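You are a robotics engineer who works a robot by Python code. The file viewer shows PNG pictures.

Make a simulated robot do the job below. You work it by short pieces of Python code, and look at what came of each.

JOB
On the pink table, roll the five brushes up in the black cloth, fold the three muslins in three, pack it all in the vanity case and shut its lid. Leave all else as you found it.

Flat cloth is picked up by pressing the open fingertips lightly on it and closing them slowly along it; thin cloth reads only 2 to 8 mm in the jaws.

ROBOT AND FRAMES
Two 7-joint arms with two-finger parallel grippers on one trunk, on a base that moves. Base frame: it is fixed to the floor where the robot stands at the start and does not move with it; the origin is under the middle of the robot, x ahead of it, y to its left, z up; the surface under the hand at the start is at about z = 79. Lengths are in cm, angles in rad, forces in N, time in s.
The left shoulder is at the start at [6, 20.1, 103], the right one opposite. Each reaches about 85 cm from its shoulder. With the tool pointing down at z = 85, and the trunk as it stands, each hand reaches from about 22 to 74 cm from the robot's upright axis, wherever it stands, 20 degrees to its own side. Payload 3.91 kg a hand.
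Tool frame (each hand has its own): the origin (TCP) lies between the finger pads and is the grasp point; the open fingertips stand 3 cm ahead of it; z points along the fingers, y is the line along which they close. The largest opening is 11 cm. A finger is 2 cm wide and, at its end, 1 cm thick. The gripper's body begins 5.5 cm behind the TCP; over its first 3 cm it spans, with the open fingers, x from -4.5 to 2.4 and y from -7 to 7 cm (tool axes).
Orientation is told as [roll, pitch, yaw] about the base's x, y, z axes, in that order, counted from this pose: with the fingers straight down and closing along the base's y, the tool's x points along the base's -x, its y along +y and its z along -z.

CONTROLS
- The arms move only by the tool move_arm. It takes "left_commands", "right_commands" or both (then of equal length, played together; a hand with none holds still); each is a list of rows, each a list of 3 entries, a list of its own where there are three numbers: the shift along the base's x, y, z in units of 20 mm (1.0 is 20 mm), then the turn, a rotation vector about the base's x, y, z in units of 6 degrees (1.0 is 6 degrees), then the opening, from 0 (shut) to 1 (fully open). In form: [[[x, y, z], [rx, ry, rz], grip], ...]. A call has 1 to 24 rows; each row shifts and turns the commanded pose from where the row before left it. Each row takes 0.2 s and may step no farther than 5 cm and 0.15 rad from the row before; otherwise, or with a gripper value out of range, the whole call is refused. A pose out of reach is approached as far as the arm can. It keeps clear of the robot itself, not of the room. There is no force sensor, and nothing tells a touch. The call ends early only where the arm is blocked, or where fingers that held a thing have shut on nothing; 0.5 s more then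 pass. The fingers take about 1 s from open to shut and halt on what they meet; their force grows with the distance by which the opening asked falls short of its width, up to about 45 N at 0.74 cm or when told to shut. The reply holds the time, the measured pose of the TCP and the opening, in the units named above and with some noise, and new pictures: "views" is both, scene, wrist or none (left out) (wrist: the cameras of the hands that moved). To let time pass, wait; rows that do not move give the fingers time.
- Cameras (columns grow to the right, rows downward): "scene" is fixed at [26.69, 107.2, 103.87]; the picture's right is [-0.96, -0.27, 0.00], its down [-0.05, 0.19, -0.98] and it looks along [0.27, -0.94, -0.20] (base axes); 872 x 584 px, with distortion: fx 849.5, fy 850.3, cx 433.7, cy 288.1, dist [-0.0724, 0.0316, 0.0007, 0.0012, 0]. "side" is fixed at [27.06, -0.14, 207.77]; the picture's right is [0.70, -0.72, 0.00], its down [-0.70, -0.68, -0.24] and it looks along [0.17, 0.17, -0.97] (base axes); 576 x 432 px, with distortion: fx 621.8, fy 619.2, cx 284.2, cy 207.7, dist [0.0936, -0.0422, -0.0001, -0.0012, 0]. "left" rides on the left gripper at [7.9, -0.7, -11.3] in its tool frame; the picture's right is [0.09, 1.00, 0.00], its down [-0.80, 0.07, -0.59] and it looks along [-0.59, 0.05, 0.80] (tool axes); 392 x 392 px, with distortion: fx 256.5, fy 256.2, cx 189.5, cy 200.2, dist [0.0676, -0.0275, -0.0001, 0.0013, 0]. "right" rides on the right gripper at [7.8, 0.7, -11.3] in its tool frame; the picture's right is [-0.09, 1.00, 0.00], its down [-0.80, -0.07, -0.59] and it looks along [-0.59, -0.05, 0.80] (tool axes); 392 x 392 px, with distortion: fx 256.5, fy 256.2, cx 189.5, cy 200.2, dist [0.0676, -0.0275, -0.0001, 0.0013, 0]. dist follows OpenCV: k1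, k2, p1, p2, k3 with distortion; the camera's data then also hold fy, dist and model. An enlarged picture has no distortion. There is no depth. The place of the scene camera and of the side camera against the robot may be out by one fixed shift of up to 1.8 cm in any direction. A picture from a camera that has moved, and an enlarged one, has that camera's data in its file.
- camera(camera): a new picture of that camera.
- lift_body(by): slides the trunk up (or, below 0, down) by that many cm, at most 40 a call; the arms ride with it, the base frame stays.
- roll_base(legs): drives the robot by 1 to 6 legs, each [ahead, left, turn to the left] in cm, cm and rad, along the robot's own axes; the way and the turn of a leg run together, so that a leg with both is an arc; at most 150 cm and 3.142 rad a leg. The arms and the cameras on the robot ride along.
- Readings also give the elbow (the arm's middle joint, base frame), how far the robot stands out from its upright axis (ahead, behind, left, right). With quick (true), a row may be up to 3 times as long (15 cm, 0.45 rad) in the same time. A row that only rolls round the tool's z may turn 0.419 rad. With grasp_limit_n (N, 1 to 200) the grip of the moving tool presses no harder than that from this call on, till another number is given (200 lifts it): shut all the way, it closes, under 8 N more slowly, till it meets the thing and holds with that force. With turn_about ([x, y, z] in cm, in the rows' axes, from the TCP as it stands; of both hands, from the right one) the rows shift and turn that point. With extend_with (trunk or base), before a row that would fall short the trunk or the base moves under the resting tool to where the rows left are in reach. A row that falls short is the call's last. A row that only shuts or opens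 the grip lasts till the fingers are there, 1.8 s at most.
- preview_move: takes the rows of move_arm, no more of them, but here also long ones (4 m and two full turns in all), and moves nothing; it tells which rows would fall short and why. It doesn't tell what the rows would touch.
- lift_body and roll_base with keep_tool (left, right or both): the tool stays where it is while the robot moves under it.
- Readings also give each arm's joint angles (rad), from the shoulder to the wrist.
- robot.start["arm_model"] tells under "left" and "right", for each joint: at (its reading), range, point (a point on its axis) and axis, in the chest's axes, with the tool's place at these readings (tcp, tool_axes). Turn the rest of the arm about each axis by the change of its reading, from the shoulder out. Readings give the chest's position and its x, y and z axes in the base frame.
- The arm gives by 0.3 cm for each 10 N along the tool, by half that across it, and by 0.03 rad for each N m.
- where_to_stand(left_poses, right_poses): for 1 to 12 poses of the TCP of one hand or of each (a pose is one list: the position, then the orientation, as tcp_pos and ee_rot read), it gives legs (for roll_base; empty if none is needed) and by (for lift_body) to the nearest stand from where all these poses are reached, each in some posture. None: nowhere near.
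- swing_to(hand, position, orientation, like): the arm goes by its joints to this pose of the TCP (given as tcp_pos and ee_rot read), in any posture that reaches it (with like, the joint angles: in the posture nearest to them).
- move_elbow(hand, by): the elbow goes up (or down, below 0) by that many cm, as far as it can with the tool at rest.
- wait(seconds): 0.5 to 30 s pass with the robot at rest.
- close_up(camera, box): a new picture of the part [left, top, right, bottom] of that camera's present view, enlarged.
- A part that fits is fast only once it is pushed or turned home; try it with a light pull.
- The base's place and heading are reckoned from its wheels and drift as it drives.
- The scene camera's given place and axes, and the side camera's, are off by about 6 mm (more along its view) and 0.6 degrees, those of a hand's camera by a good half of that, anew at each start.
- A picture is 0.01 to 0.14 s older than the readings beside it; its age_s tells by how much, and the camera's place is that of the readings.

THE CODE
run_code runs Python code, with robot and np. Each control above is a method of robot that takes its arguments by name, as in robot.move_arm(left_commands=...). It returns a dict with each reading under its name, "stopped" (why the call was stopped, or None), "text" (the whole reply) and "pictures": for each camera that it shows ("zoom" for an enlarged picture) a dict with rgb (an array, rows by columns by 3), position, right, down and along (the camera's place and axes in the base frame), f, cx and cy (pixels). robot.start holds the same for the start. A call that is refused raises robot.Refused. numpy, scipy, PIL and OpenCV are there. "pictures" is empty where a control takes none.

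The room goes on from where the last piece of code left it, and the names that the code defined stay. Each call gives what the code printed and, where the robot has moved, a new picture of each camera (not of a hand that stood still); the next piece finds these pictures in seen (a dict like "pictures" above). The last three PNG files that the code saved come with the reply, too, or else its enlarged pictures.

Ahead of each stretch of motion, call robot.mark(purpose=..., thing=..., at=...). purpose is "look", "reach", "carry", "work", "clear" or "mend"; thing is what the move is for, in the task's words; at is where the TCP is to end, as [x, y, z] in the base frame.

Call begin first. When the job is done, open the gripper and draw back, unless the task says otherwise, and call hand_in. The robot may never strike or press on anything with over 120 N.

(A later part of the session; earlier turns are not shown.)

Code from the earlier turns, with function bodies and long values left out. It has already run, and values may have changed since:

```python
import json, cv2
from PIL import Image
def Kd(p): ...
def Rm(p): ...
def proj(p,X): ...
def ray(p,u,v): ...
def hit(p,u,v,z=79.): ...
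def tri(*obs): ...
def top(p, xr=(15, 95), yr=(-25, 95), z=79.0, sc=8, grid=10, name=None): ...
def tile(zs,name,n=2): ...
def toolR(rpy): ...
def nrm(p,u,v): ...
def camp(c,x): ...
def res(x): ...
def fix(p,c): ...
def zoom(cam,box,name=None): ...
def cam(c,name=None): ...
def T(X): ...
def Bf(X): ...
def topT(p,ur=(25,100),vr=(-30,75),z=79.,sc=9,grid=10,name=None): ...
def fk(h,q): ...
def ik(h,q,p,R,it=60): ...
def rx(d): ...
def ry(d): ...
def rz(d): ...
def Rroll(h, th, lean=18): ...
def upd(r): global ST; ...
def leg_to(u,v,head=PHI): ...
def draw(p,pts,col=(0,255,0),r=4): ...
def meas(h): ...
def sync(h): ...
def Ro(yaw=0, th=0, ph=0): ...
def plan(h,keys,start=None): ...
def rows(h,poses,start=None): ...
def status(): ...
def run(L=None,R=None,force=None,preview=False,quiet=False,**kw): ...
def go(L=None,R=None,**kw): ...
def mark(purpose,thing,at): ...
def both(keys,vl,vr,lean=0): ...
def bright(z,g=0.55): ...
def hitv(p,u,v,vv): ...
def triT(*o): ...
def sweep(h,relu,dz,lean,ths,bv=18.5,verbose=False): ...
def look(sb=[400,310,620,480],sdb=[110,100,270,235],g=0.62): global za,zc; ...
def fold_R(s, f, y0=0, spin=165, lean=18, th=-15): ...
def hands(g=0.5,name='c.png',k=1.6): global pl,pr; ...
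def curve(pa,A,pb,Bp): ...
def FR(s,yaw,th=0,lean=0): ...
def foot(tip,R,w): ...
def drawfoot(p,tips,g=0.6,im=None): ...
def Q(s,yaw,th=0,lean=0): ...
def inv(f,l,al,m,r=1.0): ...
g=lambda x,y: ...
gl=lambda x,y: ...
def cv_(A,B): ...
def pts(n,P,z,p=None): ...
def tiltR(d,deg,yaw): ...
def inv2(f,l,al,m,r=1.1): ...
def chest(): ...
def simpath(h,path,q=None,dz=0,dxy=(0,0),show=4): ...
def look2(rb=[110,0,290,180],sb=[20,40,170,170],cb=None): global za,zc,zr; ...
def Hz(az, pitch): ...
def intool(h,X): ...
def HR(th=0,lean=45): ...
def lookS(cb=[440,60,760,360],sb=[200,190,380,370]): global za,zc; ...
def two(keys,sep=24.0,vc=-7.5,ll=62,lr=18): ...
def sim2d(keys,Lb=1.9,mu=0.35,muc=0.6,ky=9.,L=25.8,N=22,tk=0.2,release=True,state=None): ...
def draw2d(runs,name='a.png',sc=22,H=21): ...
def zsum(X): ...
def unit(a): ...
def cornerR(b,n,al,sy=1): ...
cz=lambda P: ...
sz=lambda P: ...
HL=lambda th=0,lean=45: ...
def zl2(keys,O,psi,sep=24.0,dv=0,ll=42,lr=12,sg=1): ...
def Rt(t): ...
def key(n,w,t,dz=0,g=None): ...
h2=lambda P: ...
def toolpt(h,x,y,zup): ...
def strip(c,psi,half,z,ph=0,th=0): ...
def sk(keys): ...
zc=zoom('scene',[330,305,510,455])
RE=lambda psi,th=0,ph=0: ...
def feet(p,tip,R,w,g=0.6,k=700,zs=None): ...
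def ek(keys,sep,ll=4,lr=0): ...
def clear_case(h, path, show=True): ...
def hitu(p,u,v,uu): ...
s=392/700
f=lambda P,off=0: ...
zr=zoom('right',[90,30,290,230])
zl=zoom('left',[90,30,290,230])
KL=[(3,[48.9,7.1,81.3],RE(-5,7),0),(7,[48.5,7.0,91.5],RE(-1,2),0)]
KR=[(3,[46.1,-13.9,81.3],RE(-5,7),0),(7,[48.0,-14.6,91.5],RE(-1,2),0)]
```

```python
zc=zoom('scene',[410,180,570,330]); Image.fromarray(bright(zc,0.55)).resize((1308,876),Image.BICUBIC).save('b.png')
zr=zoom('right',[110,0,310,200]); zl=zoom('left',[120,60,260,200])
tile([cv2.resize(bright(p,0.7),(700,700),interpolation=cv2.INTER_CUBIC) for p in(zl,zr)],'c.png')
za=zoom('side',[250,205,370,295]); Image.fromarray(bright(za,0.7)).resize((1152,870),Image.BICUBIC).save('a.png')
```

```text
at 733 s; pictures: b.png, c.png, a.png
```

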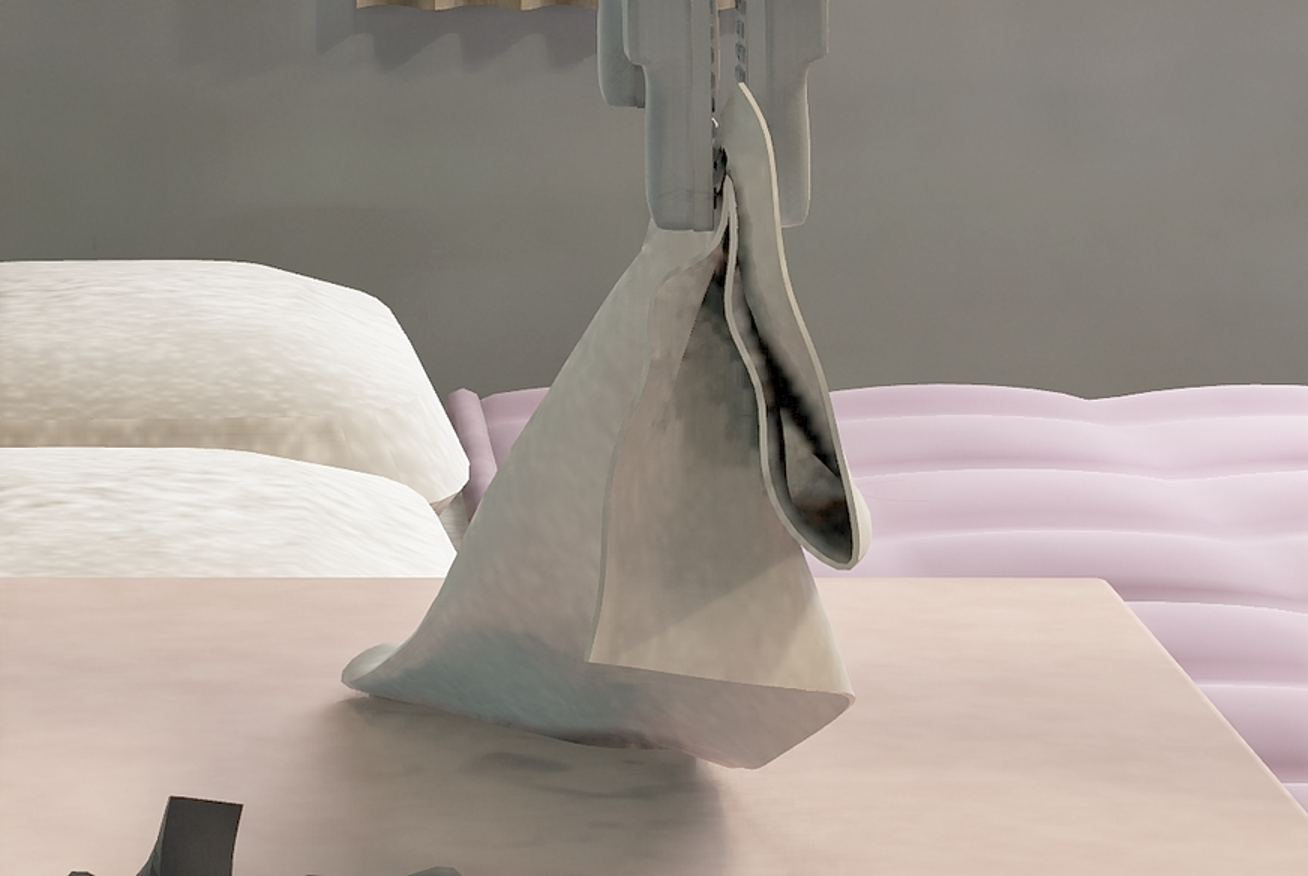

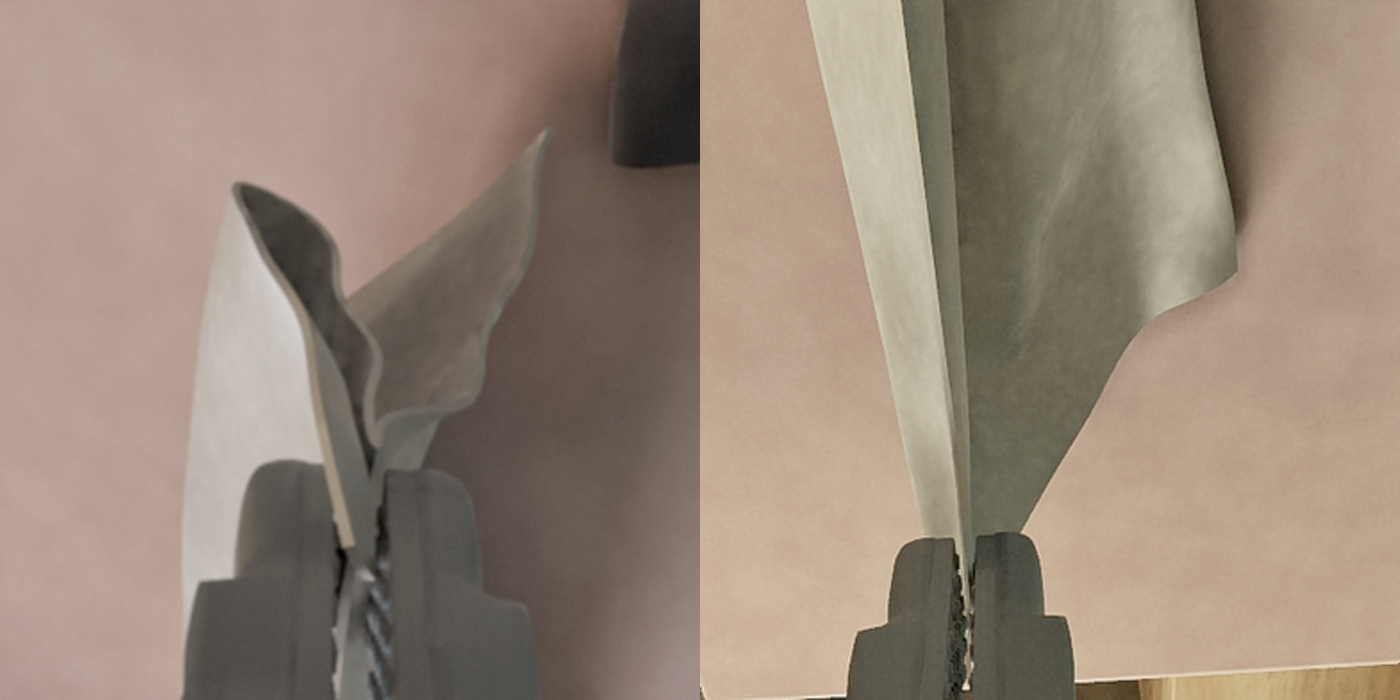

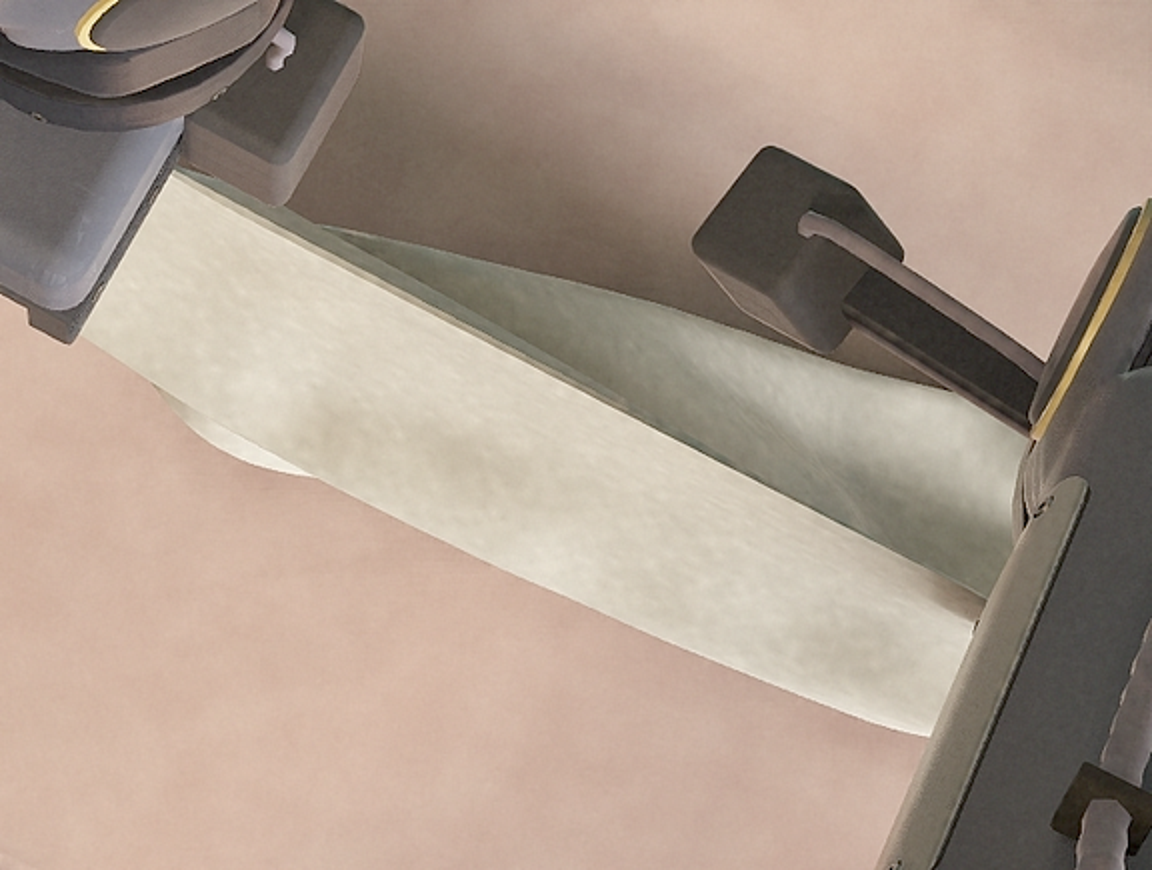

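```python
sc=872/1308
g=lambda a,b:(a*sc,b*sc)
print('flared corner',triT((zr,(1237-700)*s,270*s),(zc,*g(385,645))),triT((zr,(1237-700)*s,270*s),(zc,*g(345,680))))
print('hem left corner',triT((zl,548*s,128*s),(zc,*g(590,662))))
print('2nd fold left',triT((zl,238*s,183*s),(zc,*g(845,568))))
print('bulge',triT((za,240/2,455/2),(zc,*g(853,700))),triT((za,300/2,475/2),(zc,*g(853,700))))
pts('on table?',[g(757,767),g(600,745),g(345,690)],79.2,zc)
print('near face lower edge',[hitu(za,a/2,b/2,46).round(1) for a,b in[(90,338),(320,480),(620,618),(930,735)]])
print('far edge',[T(hit(za,a/2,b/2,80.5)).round(1) for a,b in[(320,226),(600,288),(950,388)]])
print('R cam edge',[T(hit(zr,(a-700)*s,b*s,80.3)).round(1) for a,b in[(1195,0),(1212,130),(1237,270),(1150,322)]])
```

```text
flared corner (array([ 54.41, -12.34,  80.04]), [0.29, 0.29]) (array([ 54.95, -12.59,  79.12]), [0.05, 0.05])
hem left corner (array([51.11, 10.43, 84.35]), [0.02, 0.02])
2nd fold left (array([46.57,  9.66, 85.86]), [0.11, 0.11])
bulge (array([45.76,  3.04, 82.08]), [0.07, 0.07]) (array([45.81,  1.77, 81.84]), [0.27, 0.27])
on table? [(46.8, -3.8), (49.8, -5.8), (55.0, -11.2)]
near face lower edge [array([46. ,  6.6, 85.7]), array([46. ,  1.2, 83. ]), array([46. , -5.7, 85. ]), array([ 46. , -12.3,  89.8])]
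far edge [array([51.3,  4. , 80.5]), array([52.9, -2. , 80.5]), array([54.4, -9.6, 80.5])]
R cam edge [array([53.4, -6.6, 80.3]), array([53.9, -9.1, 80.3]), array([ 54.7, -12.3,  80.3]), array([ 52.4, -13.4,  80.3])]
at 733 s; pictures: none, as the robot has not moved
```

```python
K=ek([(5,47.9,-5.0,88.0,2,dict(sep=21.1))],21.1,ll=0)
mark('mend','white muslin',K[0][-1][1])
go(*K)
lookS(cb=[400,180,600,350],sb=[230,200,390,330]); hands(0.7)
```

```text
left tip [47.91  5.61 88.06] err [0.01 0.06 0.06] rot err 0.2 w 0.46 q [-1.08  0.77 -0.42  1.85  0.07  0.83 -0.89] elb [ 31.  20. 133.]
right tip [ 47.84 -15.66  88.15] err [-0.06 -0.11  0.15] rot err 0.3 w 0.24 q [-0.69  0.33 -0.93  2.18 -0.14  0.72  1.47] elb [ 29. -13. 135.]
at 734 s; pictures: scene, right, left, side, a.png, b.png, c.png
```

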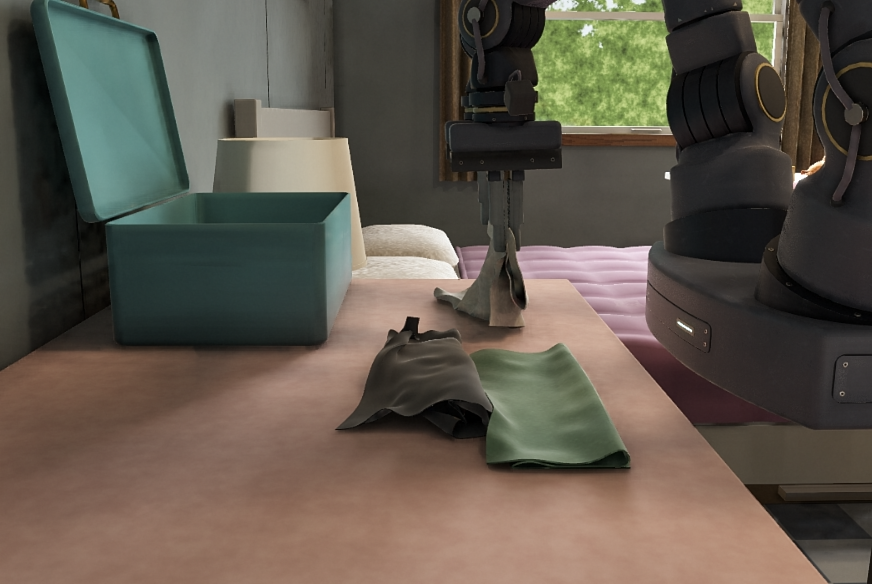

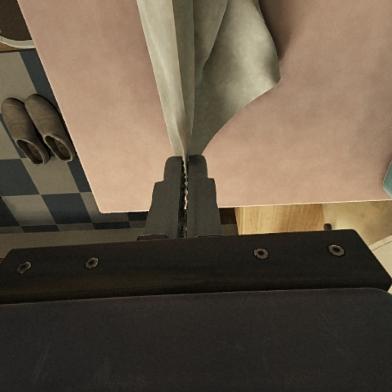

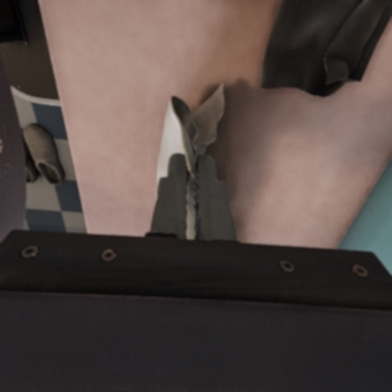

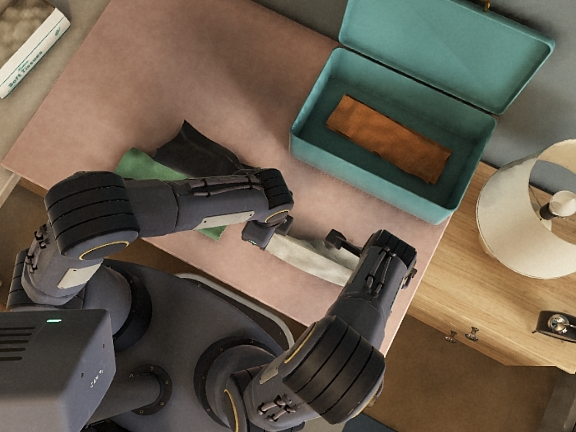

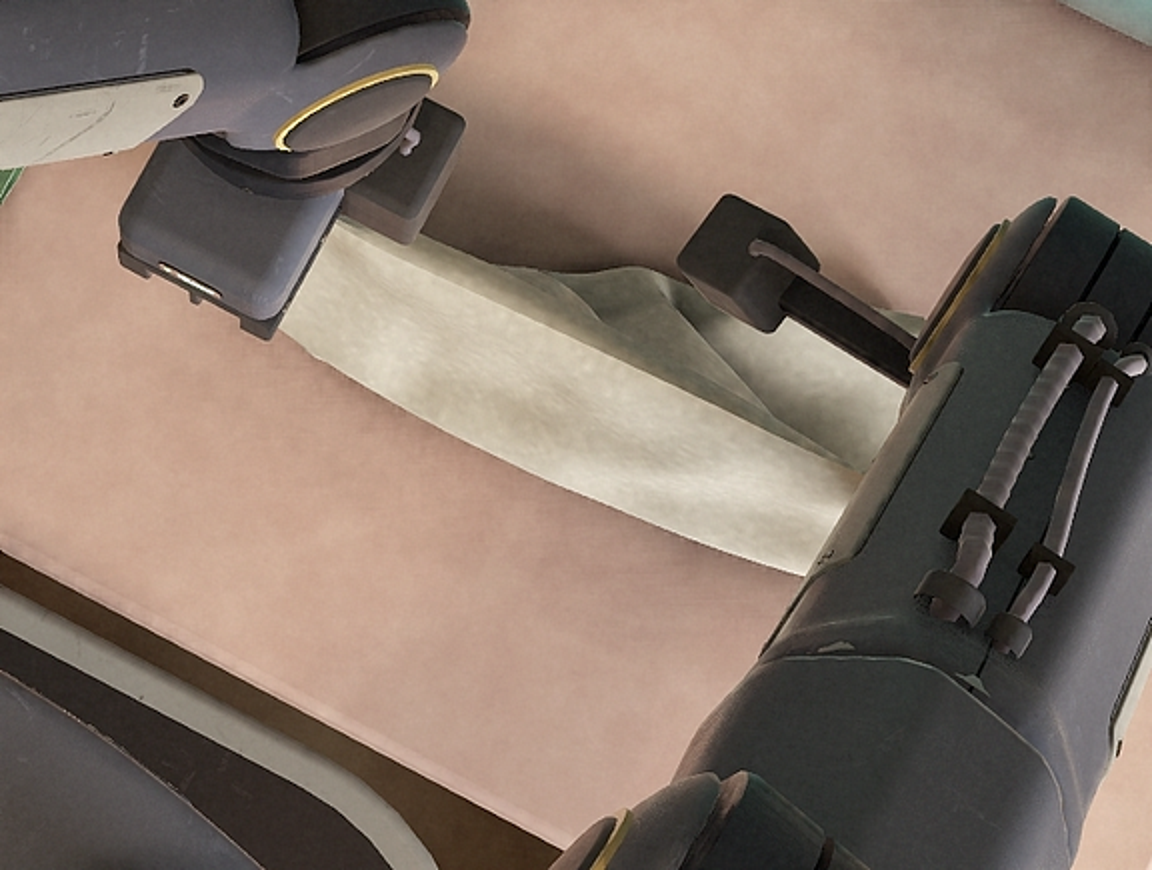

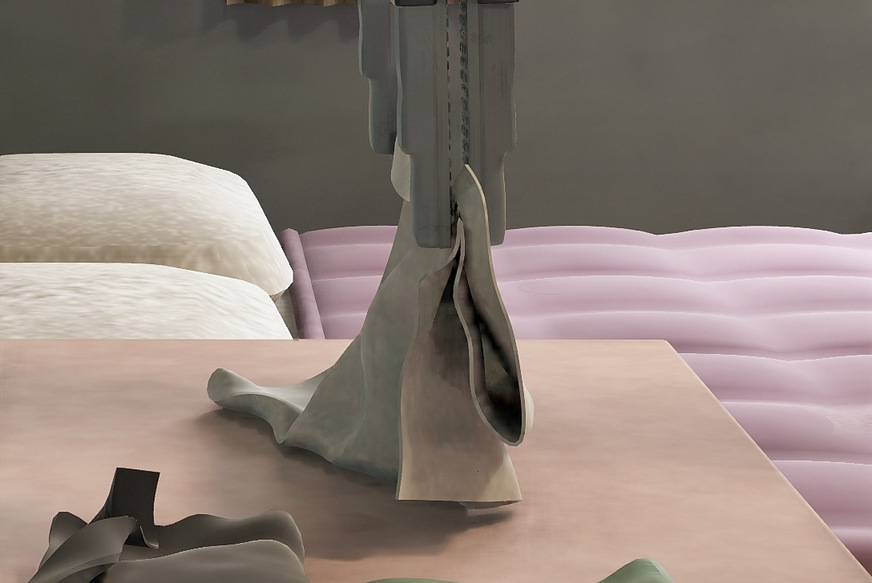

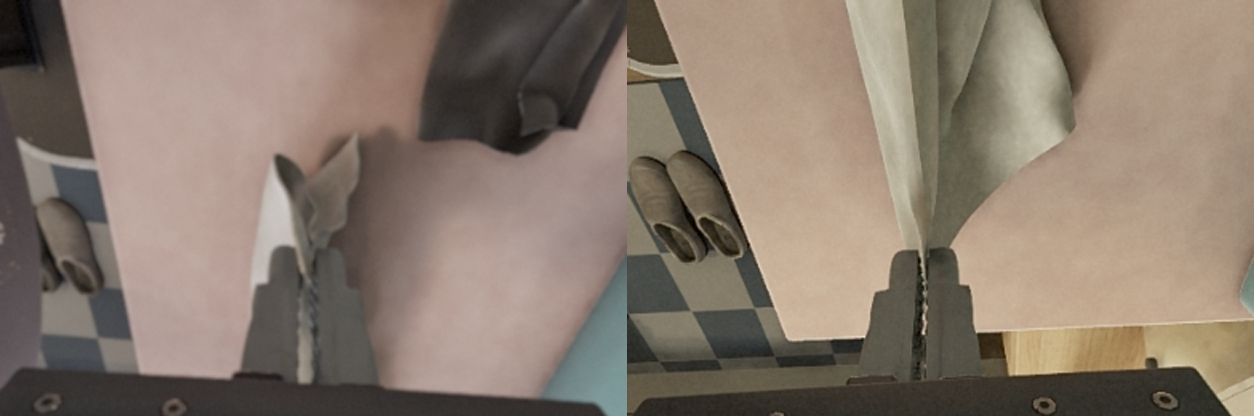

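```python
KL=[(4,[48.3,8.4,85.8],RE(5,3),0),(4,[49.2,9.9,83.2],RE(10,4),0)]
KR=[(4,[51.3,-12.4,85.3],RE(5,3),0),(4,[53.2,-10.7,81.4],RE(10,4.5),0)]
mark('mend','white muslin',KR[-1][1])
go(KL,KR)
pr=cam('right'); pl=cam('left')
zr=zoom('right',[90,10,310,230]); zl=zoom('left',[90,30,290,230])
tile([cv2.resize(bright(p,0.8),(700,700),interpolation=cv2.INTER_CUBIC) for p in(zl,zr)],'c.png')
lookS(cb=[400,230,600,360],sb=[230,200,390,330])
```

```text
left tip [49.19  9.92 83.29] err [-0.01  0.02  0.09] rot err 0.2 w 0.46 q [-0.95  0.83 -0.44  1.93  0.13  0.69 -0.9 ] elb [ 35.  20. 131.]
right tip [ 53.18 -10.75  81.52] err [-0.02 -0.05  0.12] rot err 0.2 w 0.24 q [-0.5   0.67 -0.67  2.02  0.04  0.62  1.31] elb [ 39.  -9. 131.]
at 736 s; pictures: scene, right, left, side, c.png, a.png, b.png
```

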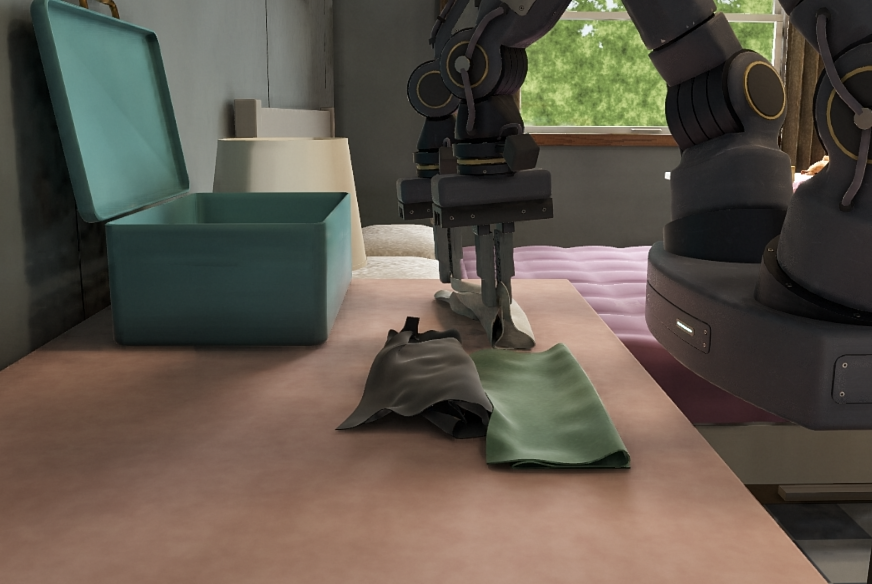

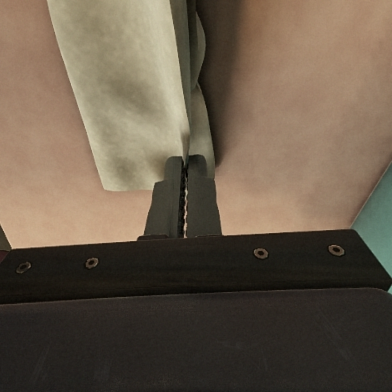

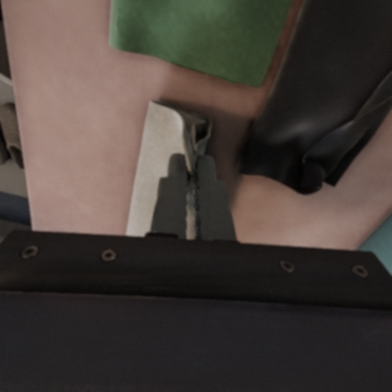

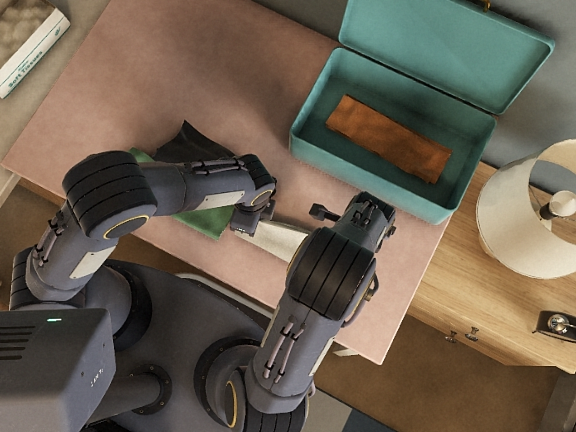

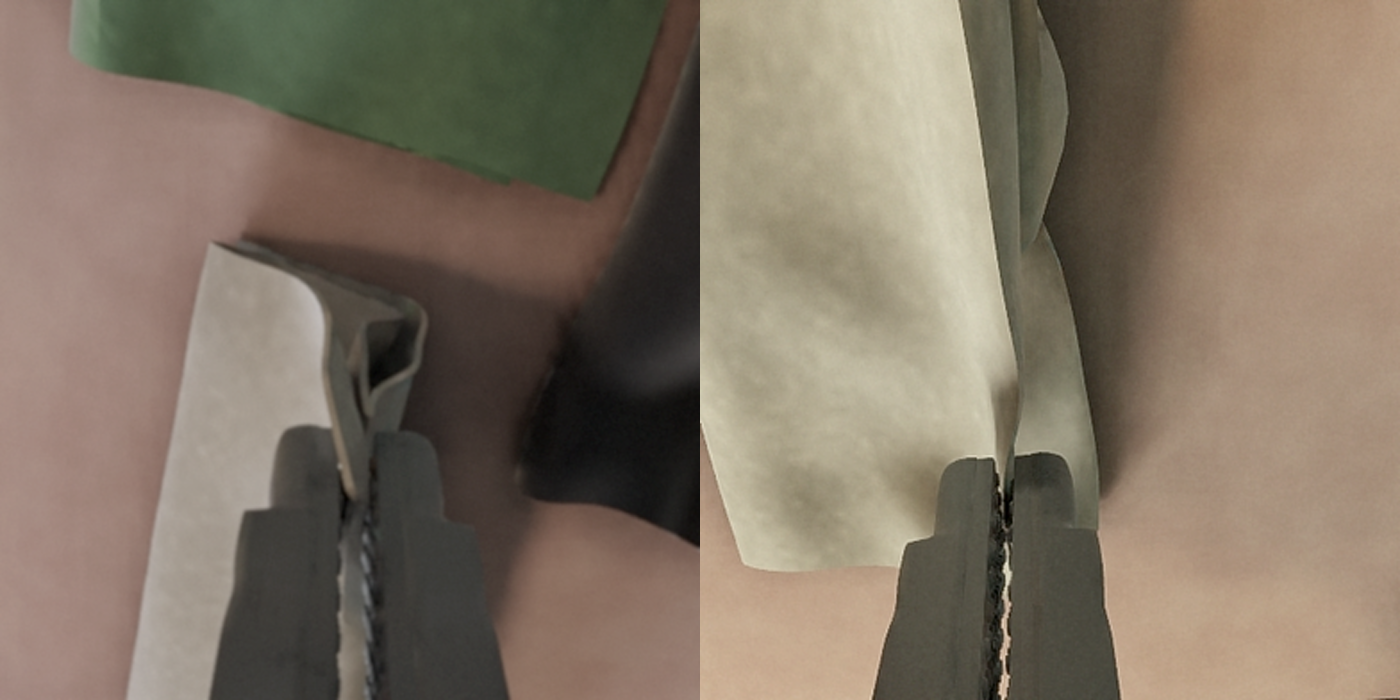

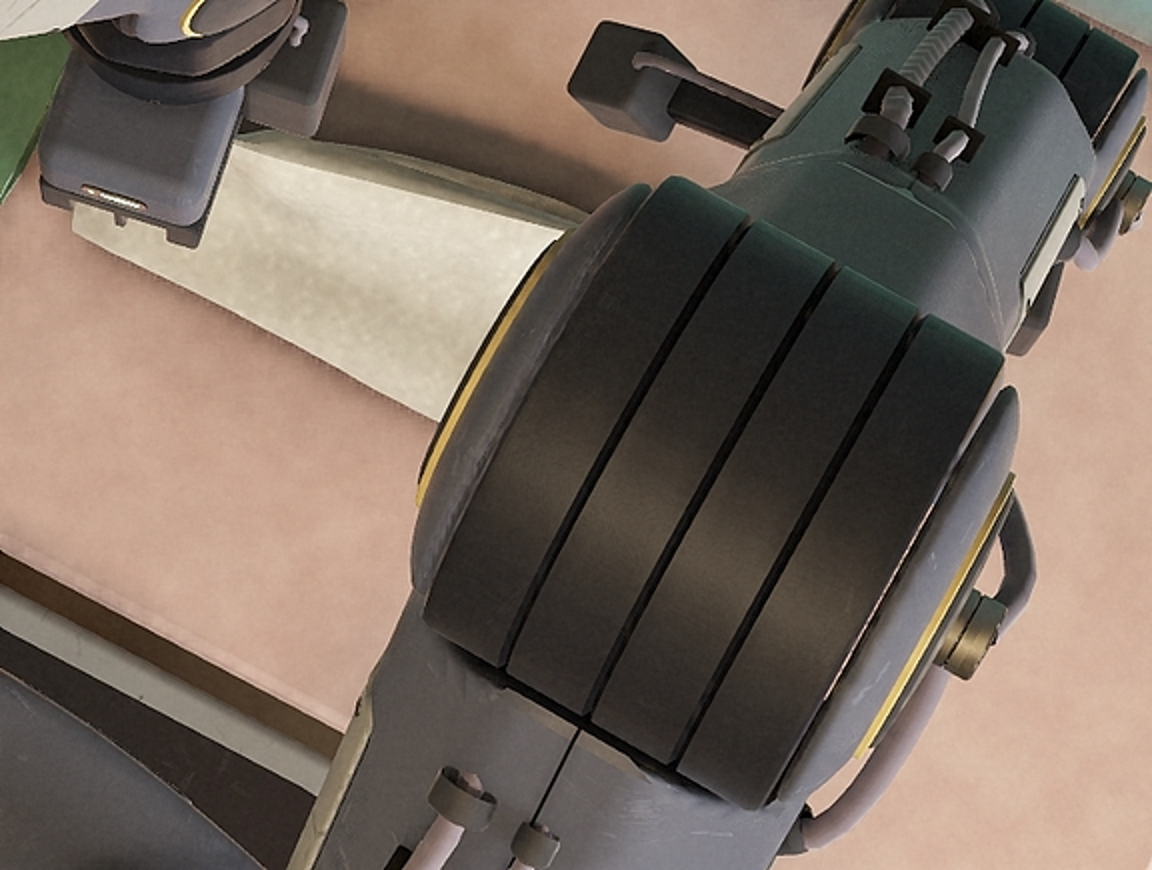

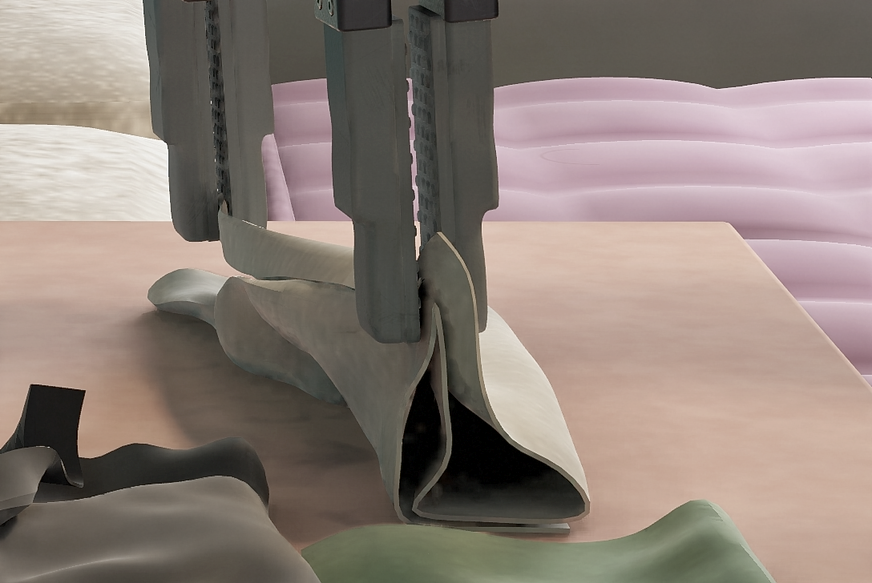

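```python
KR=[(4,[53.7,-10.6,81.4],RE(10,4.5),4.0)]
mark('mend','white muslin',KR[-1][1])
go(None,KR)
zr=zoom('right',[100,50,300,250]); Image.fromarray(feet(zr,[53.7,-10.6,79.2],RE(10,4.5),4.0,g=0.8,k=900)).save('c.png')
zc=zoom('scene',[410,250,550,350]); Image.fromarray(bright(zc,0.6)).save('b.png')
```

```text
left tip [49.21  9.98 83.34] err [0.01 0.08 0.14] rot err 0.2 w 0.46 q [-0.95  0.82 -0.45  1.93  0.13  0.69 -0.9 ] elb [ 35.  20. 131.]
right tip [ 53.66 -10.67  81.5 ] err [-0.04 -0.07  0.1 ] rot err 0.4 w 4.0 q [-0.5   0.68 -0.66  2.01  0.05  0.63  1.32] elb [ 39.  -8. 131.]
at 738 s; pictures: scene, right, side, c.png, b.png
```

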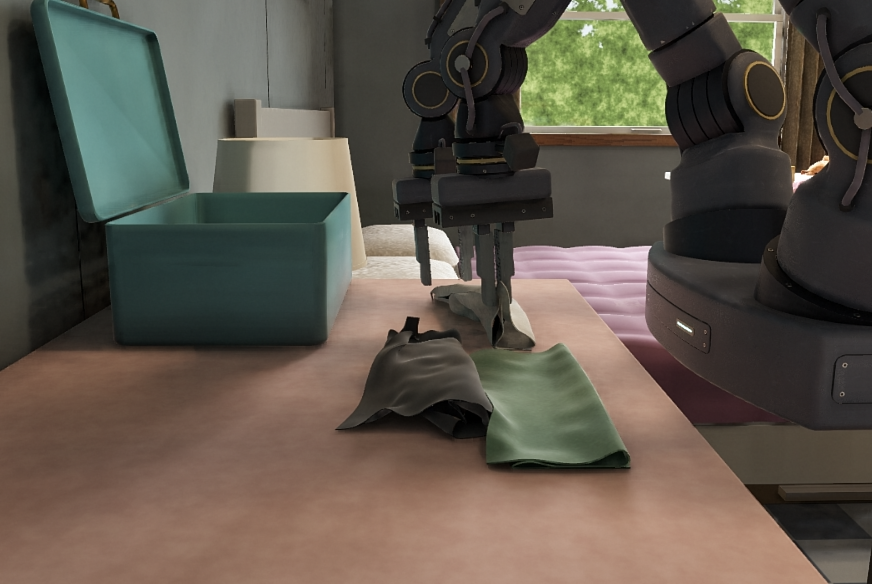

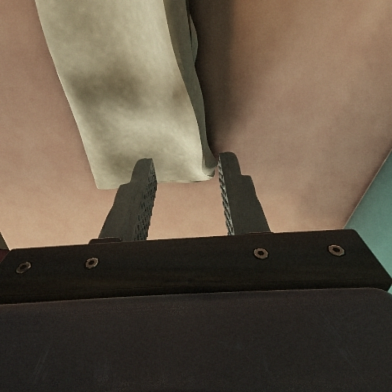

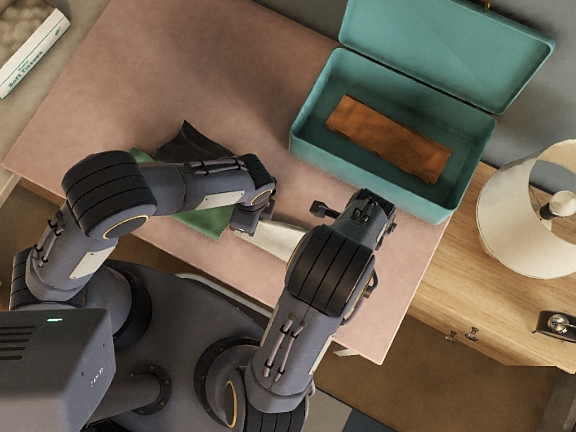

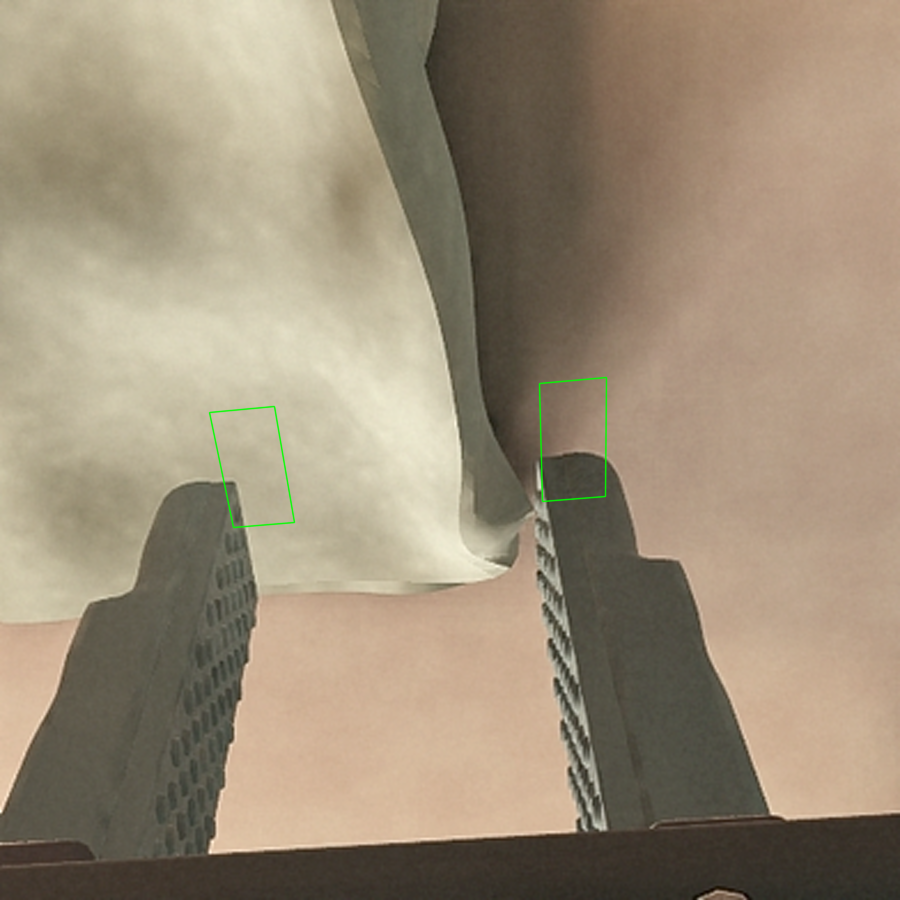

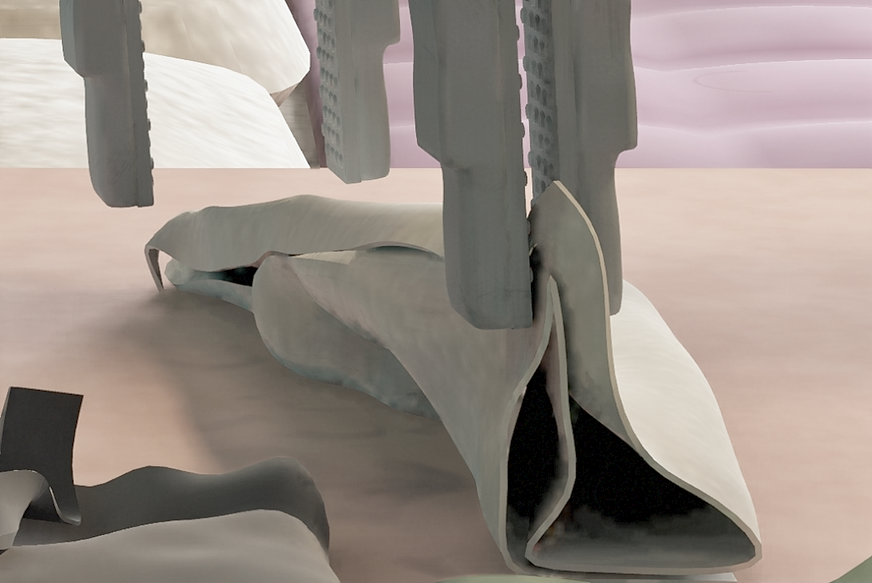

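```python
KR=[(3,[53.6,-10.3,78.85],RE(10,3.7),4.2),(1,None,None,4.0),(5,[52.75,-10.45,78.85],RE(10,5.2),2.2),(4,[52.05,-10.55,78.88],RE(10,7.5),0.7),(2,[51.85,-10.6,78.88],RE(10,8),0)]
mark('mend','white muslin',KR[-1][1])
go(None,KR)
zr=zoom('right',[100,50,300,250]); Image.fromarray(bright(zr,0.8)).resize((784,784),Image.BICUBIC).save('c.png')
zc=zoom('scene',[410,250,550,350]); Image.fromarray(bright(zc,0.6)).save('b.png')
```

```text
left tip [49.21  9.99 83.34] err [0.01 0.09 0.14] rot err 0.2 w 0.46 q [-0.95  0.82 -0.45  1.93  0.13  0.69 -0.9 ] elb [ 35.  20. 131.]
right tip [ 51.92 -10.58  79.25] err [0.07 0.02 0.37] rot err 0.4 w 0.33 q [-0.48  0.74 -0.64  2.02  0.06  0.61  1.32] elb [ 41.  -8. 130.]
at 741 s; pictures: scene, right, side, c.png, b.png
```

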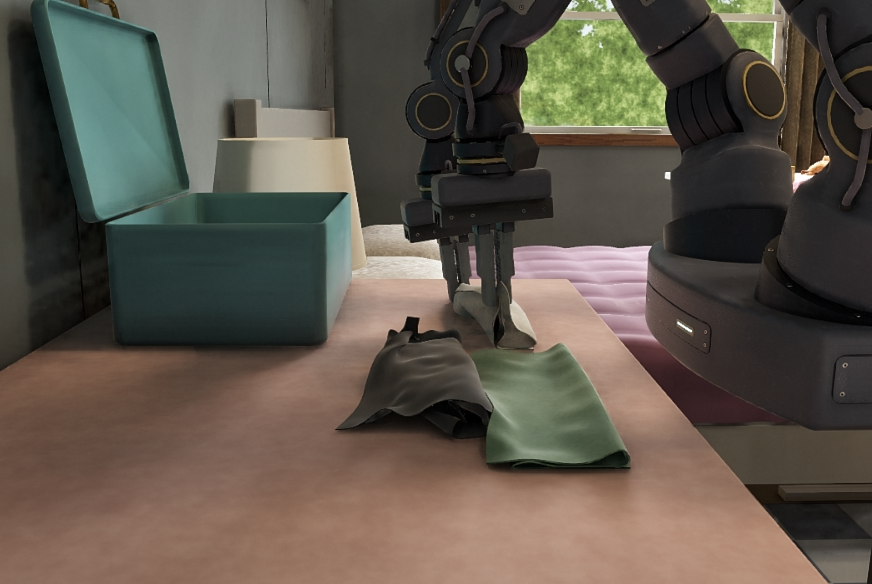

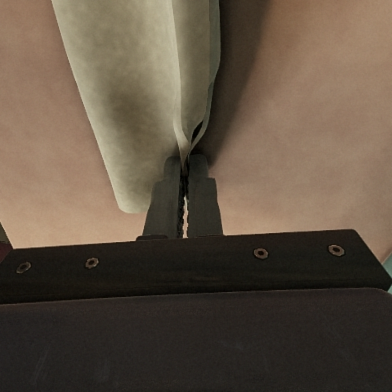

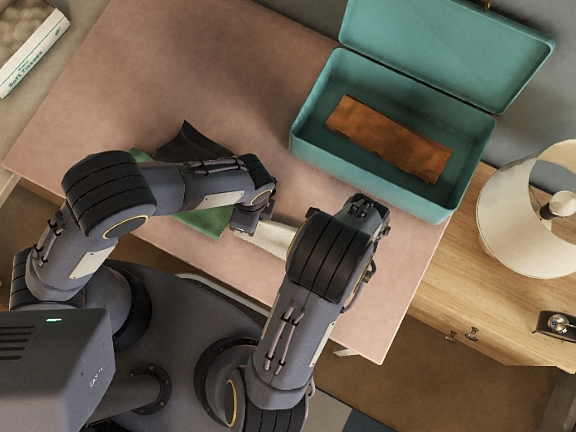

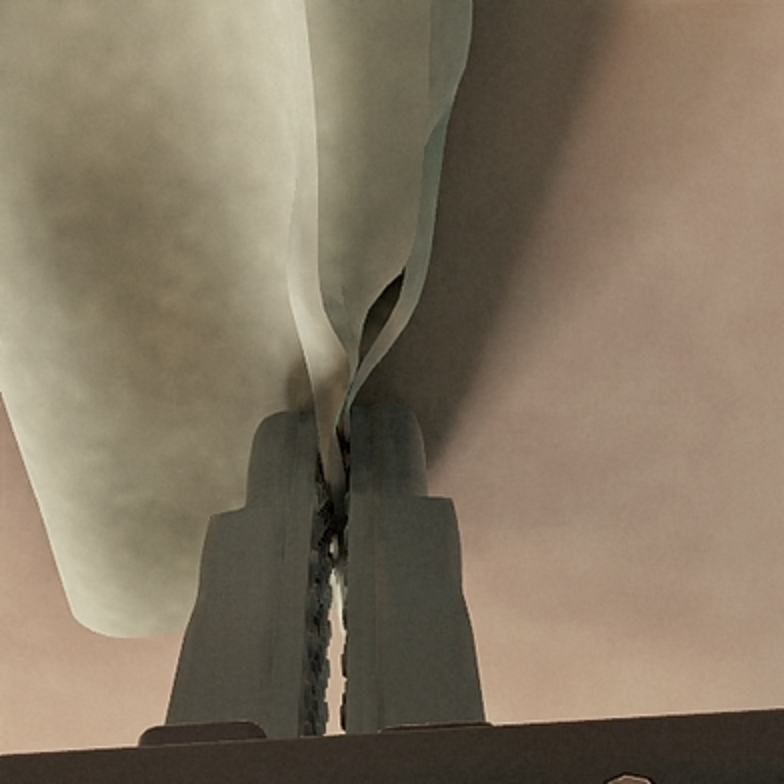

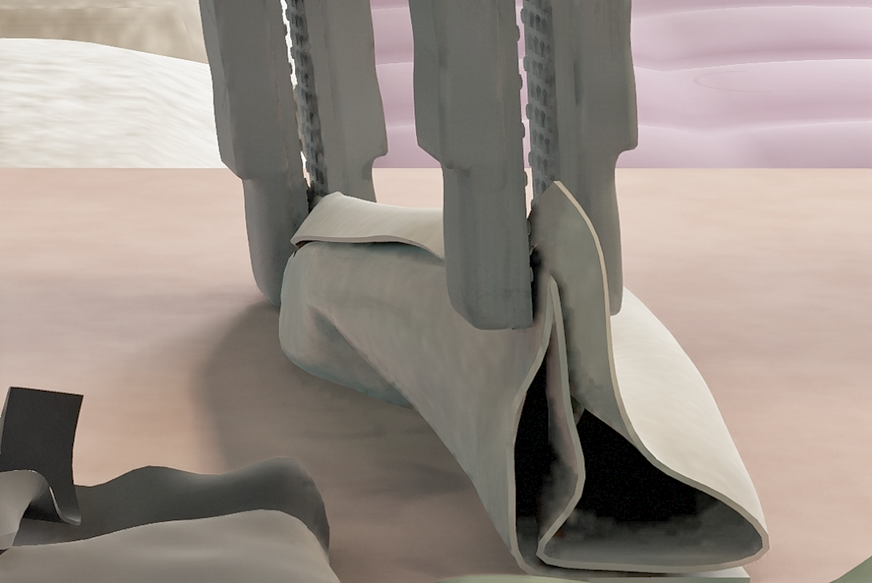

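```python
KL=[(4,[49.0,9.9,84.0],RE(8,4),0)]
KR=[(4,[51.3,-10.6,83.8],RE(8,5),0)]
mark('carry','white muslin',KR[-1][1])
go(KL,KR)
zr=zoom('right',[100,20,300,220]); Image.fromarray(bright(zr,0.8)).resize((784,784),Image.BICUBIC).save('c.png')
zc=zoom('scene',[410,240,570,350]); Image.fromarray(bright(zc,0.6)).save('b.png')
```

```text
left tip [49.07  9.95 84.06] err [0.07 0.05 0.06] rot err 0.2 w 0.46 q [-0.96  0.81 -0.44  1.93  0.12  0.72 -0.92] elb [ 34.  21. 132.]
right tip [ 51.25 -10.63  83.92] err [-0.05 -0.03  0.12] rot err 0.3 w 0.33 q [-0.59  0.58 -0.73  2.08  0.02  0.68  1.37] elb [ 36.  -9. 133.]
at 743 s; pictures: scene, right, left, side, c.png, b.png
```

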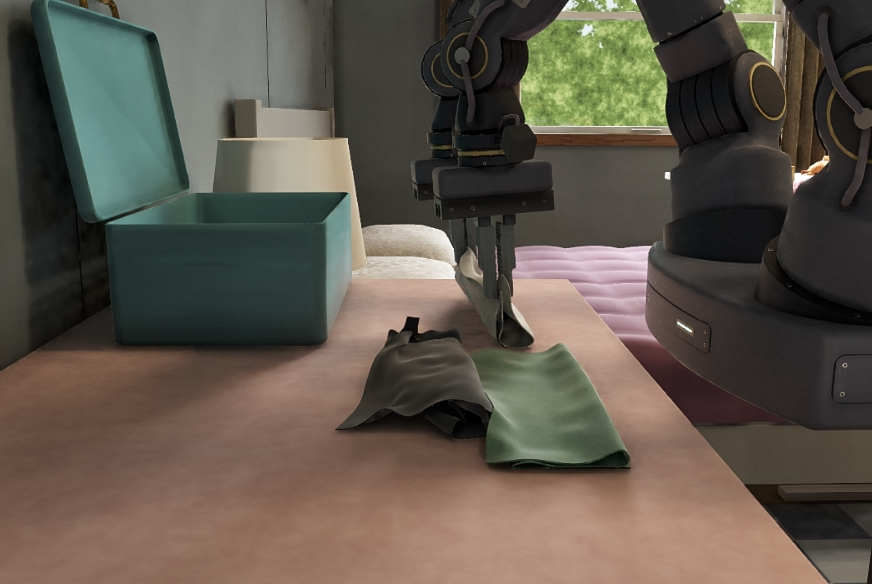

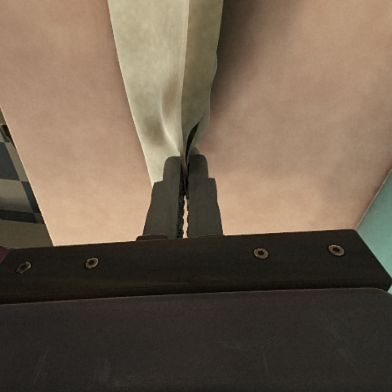

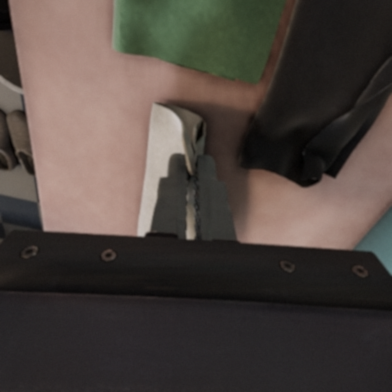

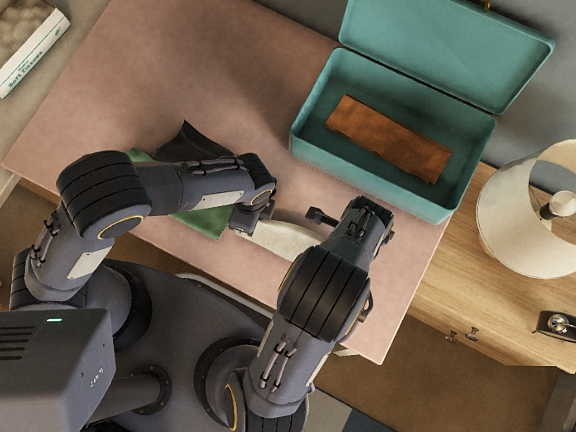

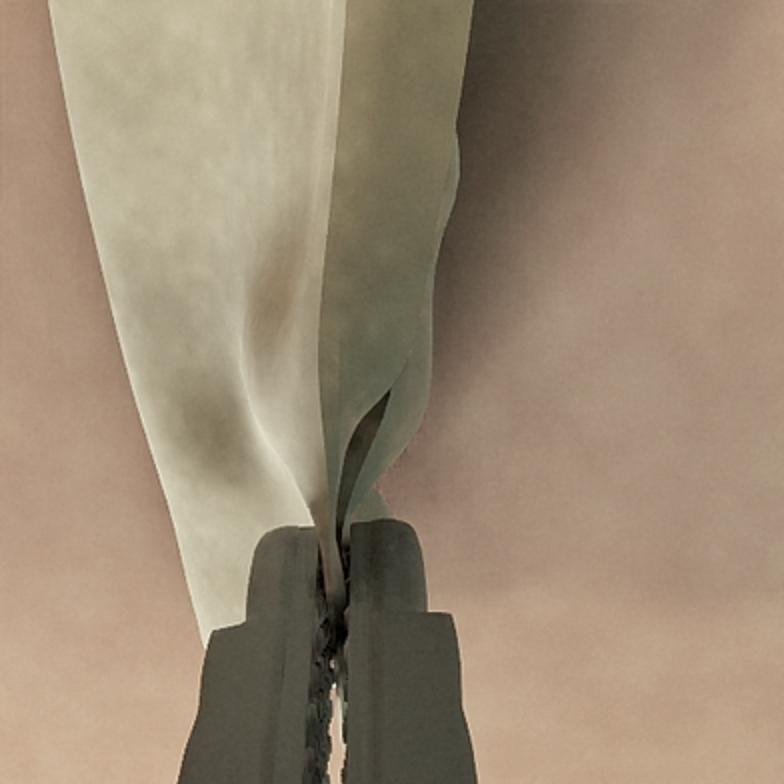

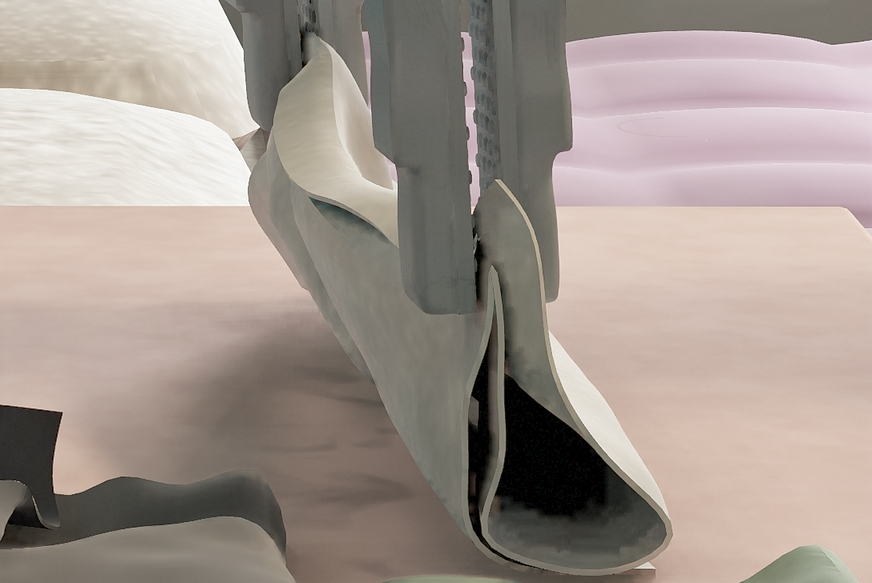

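```python
K=ek([(7,51.5,-2.0,94.0,1,dict(psi=2))],20.7,ll=0)
mark('carry','white muslin',K[0][-1][1])
go(*K)
lookS(cb=[370,130,610,330],sb=[230,180,390,310]); hands(0.7)
```

```text
left tip [51.18  8.39 94.02] err [0.04 0.05 0.02] rot err 0.3 w 0.46 q [-1.06  0.65 -0.49  1.77  0.02  1.01 -0.92] elb [ 30.  24. 134.]
right tip [ 51.84 -12.44  94.15] err [-0.02 -0.09  0.15] rot err 0.2 w 0.33 q [-0.83  0.3  -0.91  2.   -0.15  0.95  1.57] elb [ 27. -13. 136.]
at 745 s; pictures: scene, right, left, side, a.png, b.png, c.png
```

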